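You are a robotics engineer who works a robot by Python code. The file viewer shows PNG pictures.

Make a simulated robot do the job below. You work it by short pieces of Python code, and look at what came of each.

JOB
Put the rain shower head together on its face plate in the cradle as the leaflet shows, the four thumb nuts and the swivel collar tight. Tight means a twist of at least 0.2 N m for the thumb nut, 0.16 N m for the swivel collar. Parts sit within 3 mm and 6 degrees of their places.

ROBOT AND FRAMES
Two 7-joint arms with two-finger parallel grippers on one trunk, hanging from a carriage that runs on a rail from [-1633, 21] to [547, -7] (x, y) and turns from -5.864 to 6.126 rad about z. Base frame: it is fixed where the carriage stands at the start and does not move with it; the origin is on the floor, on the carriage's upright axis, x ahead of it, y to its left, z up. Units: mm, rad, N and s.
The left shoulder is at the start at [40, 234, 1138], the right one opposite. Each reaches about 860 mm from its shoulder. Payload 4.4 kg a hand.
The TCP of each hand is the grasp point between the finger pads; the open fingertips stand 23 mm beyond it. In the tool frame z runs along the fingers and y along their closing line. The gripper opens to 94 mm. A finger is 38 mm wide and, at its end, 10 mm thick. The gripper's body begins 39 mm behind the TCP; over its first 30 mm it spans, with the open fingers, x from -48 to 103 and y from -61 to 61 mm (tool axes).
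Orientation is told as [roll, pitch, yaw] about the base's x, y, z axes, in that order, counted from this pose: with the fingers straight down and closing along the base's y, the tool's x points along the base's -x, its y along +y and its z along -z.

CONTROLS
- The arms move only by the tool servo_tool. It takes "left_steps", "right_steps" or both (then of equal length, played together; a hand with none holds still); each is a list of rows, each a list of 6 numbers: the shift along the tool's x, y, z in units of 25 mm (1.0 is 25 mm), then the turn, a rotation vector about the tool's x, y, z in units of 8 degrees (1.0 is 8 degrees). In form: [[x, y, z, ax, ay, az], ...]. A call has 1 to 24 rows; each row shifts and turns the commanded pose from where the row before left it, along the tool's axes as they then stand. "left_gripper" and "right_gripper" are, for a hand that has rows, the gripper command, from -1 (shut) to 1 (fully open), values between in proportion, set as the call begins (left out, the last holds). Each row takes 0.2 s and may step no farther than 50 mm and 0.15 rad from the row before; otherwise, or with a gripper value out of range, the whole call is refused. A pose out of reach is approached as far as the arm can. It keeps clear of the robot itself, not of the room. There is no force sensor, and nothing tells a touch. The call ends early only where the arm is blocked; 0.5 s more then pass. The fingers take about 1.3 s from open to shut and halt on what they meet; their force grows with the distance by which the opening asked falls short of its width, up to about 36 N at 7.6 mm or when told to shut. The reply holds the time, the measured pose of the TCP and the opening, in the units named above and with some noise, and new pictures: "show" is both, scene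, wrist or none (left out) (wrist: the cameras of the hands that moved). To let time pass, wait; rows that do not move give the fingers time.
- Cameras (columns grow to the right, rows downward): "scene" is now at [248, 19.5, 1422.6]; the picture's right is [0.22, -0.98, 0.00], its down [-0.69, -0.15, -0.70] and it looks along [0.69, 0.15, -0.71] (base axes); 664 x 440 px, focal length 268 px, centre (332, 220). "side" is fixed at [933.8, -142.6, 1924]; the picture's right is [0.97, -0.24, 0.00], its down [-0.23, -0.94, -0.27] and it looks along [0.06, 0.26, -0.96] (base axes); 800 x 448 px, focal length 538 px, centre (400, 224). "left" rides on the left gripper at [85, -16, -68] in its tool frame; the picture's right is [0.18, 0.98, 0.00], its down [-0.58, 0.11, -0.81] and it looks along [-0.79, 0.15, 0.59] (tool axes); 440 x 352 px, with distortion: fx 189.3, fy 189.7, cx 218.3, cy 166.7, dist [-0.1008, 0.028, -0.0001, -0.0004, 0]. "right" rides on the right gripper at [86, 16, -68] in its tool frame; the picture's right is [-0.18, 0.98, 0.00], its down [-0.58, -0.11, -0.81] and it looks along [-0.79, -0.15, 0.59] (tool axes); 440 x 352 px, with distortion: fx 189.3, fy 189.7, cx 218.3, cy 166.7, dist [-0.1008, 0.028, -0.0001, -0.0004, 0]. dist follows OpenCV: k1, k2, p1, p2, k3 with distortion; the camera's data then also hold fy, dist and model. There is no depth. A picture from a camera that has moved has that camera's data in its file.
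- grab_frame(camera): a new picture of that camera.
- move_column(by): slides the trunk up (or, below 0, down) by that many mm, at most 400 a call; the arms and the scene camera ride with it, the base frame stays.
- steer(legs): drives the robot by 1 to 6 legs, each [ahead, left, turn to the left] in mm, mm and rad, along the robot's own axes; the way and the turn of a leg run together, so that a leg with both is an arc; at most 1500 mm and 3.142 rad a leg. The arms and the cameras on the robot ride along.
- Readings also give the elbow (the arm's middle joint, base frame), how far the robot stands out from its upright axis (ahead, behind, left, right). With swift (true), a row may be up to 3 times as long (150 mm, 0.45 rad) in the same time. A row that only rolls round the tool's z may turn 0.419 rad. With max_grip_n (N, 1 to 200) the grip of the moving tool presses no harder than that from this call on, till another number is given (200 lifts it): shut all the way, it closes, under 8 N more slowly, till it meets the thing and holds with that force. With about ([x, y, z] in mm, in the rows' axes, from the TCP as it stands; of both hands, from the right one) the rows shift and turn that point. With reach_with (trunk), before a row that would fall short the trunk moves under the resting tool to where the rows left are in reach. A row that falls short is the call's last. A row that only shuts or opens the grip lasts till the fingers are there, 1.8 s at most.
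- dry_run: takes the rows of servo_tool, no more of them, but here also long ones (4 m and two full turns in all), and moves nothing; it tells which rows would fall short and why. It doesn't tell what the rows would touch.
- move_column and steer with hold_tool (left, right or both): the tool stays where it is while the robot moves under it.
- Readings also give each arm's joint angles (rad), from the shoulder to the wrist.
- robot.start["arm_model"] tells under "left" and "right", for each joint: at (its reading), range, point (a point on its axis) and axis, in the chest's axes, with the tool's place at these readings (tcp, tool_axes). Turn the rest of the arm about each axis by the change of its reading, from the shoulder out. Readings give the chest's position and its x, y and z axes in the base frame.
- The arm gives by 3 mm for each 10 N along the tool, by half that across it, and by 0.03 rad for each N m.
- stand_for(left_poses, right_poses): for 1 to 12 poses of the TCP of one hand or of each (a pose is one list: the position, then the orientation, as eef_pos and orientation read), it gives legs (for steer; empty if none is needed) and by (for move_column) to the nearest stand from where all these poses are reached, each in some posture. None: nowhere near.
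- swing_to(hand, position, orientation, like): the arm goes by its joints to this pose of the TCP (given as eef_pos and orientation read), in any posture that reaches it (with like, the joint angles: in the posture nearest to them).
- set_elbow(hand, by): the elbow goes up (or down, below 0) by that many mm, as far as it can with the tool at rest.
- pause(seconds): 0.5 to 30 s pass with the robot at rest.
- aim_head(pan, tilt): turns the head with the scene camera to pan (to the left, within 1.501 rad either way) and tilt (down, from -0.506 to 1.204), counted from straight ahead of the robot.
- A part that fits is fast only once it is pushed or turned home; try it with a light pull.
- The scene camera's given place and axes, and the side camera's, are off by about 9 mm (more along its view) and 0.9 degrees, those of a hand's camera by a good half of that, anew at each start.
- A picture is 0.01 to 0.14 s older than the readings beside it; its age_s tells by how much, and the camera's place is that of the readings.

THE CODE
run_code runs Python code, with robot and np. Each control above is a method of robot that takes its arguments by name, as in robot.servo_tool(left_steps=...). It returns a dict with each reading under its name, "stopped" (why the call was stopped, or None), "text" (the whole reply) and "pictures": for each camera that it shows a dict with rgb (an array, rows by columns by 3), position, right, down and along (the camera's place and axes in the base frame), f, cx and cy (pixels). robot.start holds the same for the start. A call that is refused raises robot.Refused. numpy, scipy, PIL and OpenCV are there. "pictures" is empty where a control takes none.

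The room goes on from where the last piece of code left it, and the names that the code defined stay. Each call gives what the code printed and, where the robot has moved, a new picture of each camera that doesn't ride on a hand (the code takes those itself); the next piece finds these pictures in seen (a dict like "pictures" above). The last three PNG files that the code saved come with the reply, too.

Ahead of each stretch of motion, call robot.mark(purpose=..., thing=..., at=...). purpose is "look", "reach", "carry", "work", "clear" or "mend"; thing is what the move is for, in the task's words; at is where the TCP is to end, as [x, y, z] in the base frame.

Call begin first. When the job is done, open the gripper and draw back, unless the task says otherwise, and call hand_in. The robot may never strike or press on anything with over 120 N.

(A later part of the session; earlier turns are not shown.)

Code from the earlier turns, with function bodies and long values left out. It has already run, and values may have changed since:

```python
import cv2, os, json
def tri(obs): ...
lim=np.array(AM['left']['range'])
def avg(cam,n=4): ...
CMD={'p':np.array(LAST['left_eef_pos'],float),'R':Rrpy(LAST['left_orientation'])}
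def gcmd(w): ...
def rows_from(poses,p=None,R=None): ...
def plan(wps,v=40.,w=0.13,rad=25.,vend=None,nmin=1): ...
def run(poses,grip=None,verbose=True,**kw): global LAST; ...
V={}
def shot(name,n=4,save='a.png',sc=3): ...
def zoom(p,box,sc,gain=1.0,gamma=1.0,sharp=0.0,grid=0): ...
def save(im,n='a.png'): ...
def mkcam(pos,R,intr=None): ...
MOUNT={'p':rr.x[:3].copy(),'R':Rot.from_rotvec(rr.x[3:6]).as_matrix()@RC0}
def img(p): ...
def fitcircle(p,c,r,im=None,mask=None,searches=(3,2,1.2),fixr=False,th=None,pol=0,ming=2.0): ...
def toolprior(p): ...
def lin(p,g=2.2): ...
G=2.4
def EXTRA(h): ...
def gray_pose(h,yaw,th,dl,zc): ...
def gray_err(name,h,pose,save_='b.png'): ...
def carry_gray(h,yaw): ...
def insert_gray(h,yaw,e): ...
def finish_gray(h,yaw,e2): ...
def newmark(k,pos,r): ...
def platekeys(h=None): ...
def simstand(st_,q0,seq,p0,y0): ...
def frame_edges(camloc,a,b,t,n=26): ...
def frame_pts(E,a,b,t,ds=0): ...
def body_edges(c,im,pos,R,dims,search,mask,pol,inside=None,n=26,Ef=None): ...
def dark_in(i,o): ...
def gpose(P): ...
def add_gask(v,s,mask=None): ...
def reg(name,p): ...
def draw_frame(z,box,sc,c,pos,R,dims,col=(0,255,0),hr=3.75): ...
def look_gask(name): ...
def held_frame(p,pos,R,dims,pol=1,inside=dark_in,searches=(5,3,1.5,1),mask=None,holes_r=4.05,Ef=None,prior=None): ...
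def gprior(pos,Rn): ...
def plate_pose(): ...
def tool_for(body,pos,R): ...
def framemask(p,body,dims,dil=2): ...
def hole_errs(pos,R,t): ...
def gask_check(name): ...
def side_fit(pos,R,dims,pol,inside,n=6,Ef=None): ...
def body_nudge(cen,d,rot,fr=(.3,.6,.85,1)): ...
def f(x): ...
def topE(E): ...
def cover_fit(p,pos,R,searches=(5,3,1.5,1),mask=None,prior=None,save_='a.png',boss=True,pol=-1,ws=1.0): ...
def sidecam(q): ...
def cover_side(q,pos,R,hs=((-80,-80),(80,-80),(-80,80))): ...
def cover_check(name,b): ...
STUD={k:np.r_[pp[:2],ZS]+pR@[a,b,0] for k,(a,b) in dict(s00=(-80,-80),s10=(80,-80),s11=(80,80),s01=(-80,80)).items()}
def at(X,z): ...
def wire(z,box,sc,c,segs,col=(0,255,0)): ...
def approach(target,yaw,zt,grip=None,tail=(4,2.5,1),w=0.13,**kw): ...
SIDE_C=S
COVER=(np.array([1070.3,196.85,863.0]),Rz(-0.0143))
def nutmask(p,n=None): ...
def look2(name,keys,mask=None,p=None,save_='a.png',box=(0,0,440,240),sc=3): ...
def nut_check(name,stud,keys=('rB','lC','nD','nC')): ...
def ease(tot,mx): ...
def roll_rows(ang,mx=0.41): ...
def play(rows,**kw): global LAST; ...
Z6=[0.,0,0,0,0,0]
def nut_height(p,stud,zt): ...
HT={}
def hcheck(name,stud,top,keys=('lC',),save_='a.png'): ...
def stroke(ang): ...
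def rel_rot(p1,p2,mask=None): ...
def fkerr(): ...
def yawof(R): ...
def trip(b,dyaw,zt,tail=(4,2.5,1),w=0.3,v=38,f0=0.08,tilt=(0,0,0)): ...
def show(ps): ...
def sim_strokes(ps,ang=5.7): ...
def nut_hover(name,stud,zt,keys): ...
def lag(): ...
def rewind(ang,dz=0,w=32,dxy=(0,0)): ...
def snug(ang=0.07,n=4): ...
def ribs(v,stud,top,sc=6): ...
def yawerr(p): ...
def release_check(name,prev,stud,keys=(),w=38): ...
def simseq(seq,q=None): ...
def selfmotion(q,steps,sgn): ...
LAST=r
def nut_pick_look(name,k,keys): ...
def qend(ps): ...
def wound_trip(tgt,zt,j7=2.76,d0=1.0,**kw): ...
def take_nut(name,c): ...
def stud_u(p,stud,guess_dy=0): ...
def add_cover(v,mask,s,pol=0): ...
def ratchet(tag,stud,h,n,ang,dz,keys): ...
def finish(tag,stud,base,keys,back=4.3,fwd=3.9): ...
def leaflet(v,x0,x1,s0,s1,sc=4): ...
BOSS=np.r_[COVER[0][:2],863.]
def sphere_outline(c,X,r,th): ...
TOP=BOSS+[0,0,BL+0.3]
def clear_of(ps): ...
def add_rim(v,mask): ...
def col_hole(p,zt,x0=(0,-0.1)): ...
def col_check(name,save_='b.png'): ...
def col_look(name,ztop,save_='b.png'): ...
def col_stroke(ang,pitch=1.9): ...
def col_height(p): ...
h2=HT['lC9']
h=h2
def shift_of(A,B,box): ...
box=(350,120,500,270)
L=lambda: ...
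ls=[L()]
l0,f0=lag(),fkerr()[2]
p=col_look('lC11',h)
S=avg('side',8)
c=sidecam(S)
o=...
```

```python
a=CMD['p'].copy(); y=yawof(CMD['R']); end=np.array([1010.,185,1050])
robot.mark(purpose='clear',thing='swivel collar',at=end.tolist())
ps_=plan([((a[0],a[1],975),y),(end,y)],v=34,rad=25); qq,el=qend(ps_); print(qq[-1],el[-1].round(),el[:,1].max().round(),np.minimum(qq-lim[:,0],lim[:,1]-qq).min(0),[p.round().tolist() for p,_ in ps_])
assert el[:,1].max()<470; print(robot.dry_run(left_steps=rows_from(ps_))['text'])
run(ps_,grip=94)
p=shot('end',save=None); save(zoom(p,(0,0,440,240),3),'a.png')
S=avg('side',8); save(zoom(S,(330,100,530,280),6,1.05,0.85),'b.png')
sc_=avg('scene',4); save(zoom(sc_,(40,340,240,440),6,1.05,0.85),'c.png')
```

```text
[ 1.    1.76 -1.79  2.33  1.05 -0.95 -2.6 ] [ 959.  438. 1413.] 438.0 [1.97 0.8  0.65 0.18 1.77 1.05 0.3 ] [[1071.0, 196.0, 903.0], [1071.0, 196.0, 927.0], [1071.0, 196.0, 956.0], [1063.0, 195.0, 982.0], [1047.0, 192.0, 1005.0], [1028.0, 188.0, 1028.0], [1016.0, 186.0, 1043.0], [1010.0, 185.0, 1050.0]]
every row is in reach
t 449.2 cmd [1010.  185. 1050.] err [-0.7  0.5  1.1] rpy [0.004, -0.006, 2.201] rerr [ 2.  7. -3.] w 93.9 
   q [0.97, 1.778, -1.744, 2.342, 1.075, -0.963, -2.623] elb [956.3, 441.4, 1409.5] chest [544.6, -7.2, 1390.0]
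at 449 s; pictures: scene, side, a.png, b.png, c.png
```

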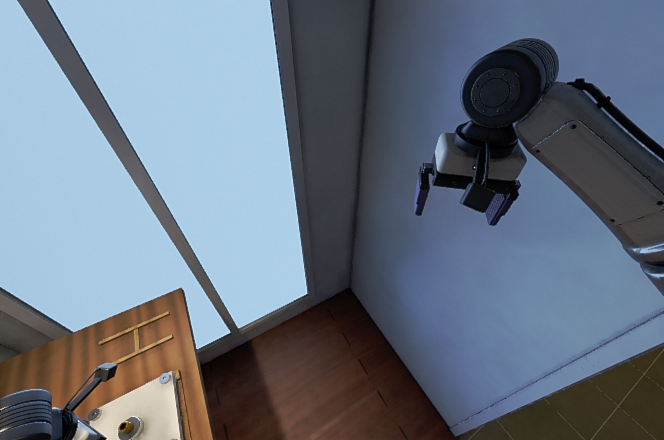

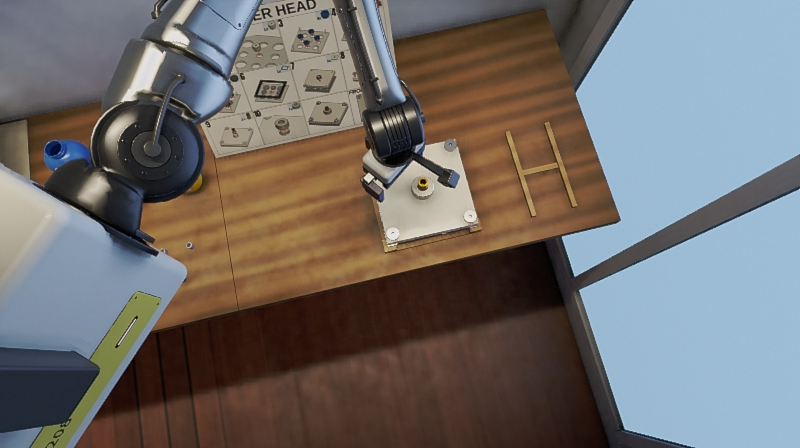

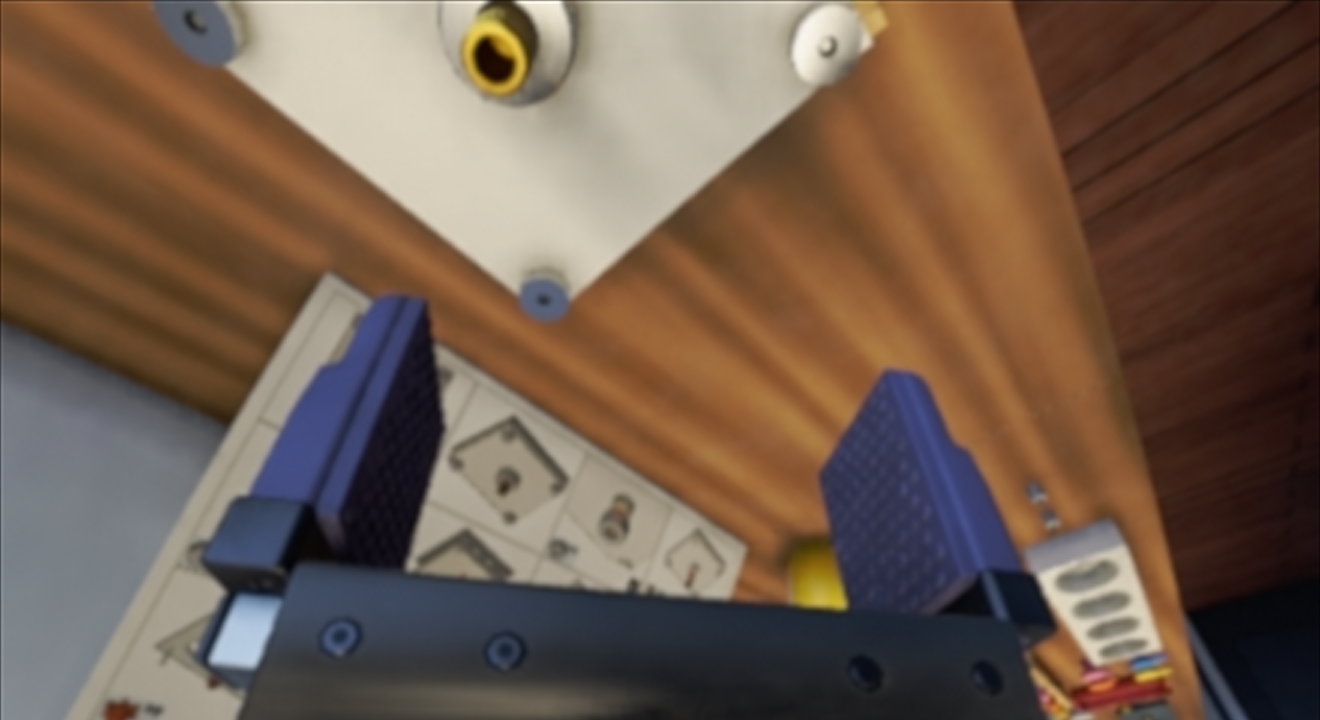

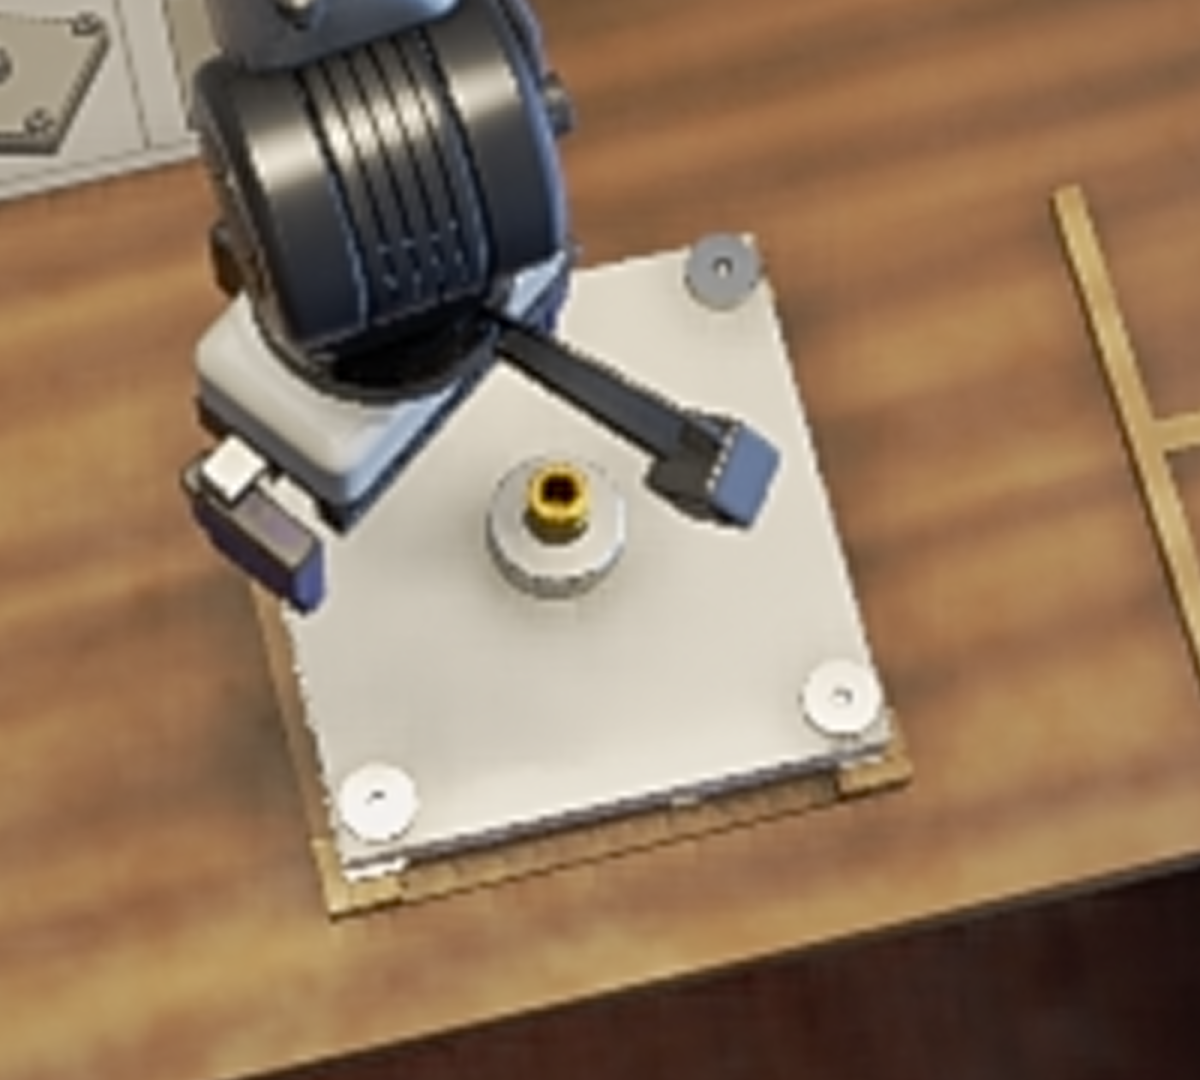

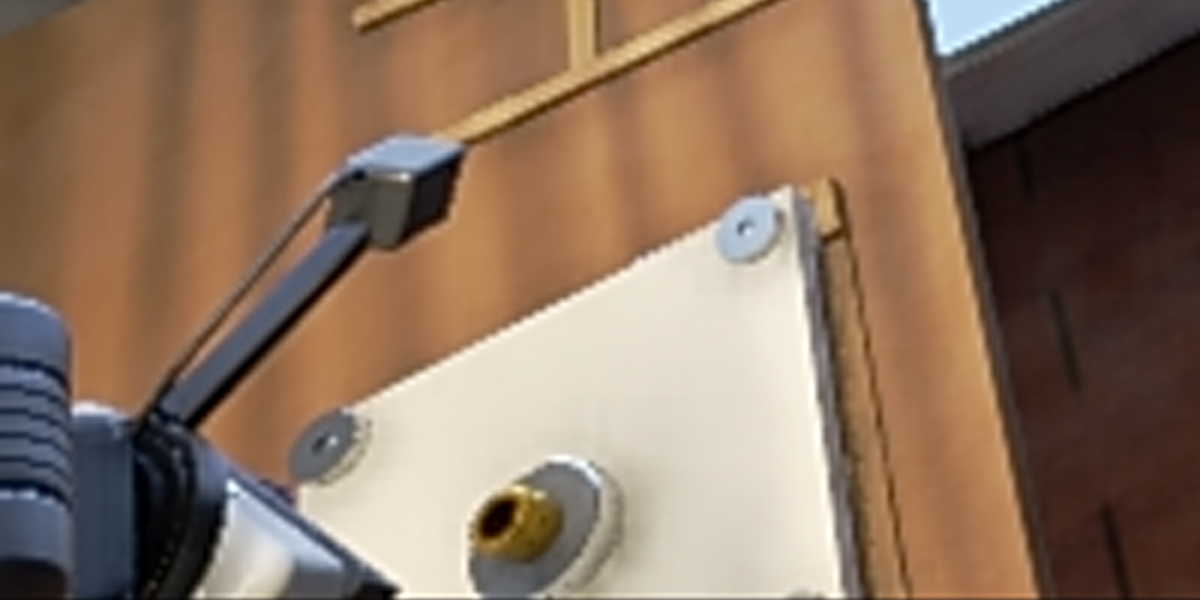

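```python
c=sidecam(S); o=fitcircle(c,TOP,7,im=lin(c,G),searches=(1.5,1,0.8),pol=1,ming=0.3); print('side: neck top off axis',(o['c']-TOP)[:2],o['r'])
p=V['end']; tp,tR=toolprior(p); ch=dict(p); ch.update(mkcam(tp+tR@MOUNT['p'],tR@MOUNT['R']))
o2=fitcircle(ch,TOP,7,im=lin(p,G),searches=(3,1.5,1),pol=1,ming=0.3); print('hand: neck top off axis',(o2['c']-TOP)[:2],o2['r'])
print(tri([(c,o['uv']),(ch,o2['uv'])]),TOP)
print(LAST['left_grip_width'],LAST['right_grip_width'],LAST['left_eef_pos'])
```

```text
side: neck top off axis [ 0.15 -0.41] 6.266742348179744
hand: neck top off axis [-0.7  -1.19] 6.843130496205937
(array([1069.74,  194.22,  918.74]), [0.4, 0.4]) [1070.3   196.85  913.39]
93.9 94.0 [1009.3, 185.5, 1051.1]
at 449 s; pictures: none, as the robot has not moved
```

Request:
hand_in()

```text
Handed in.
```

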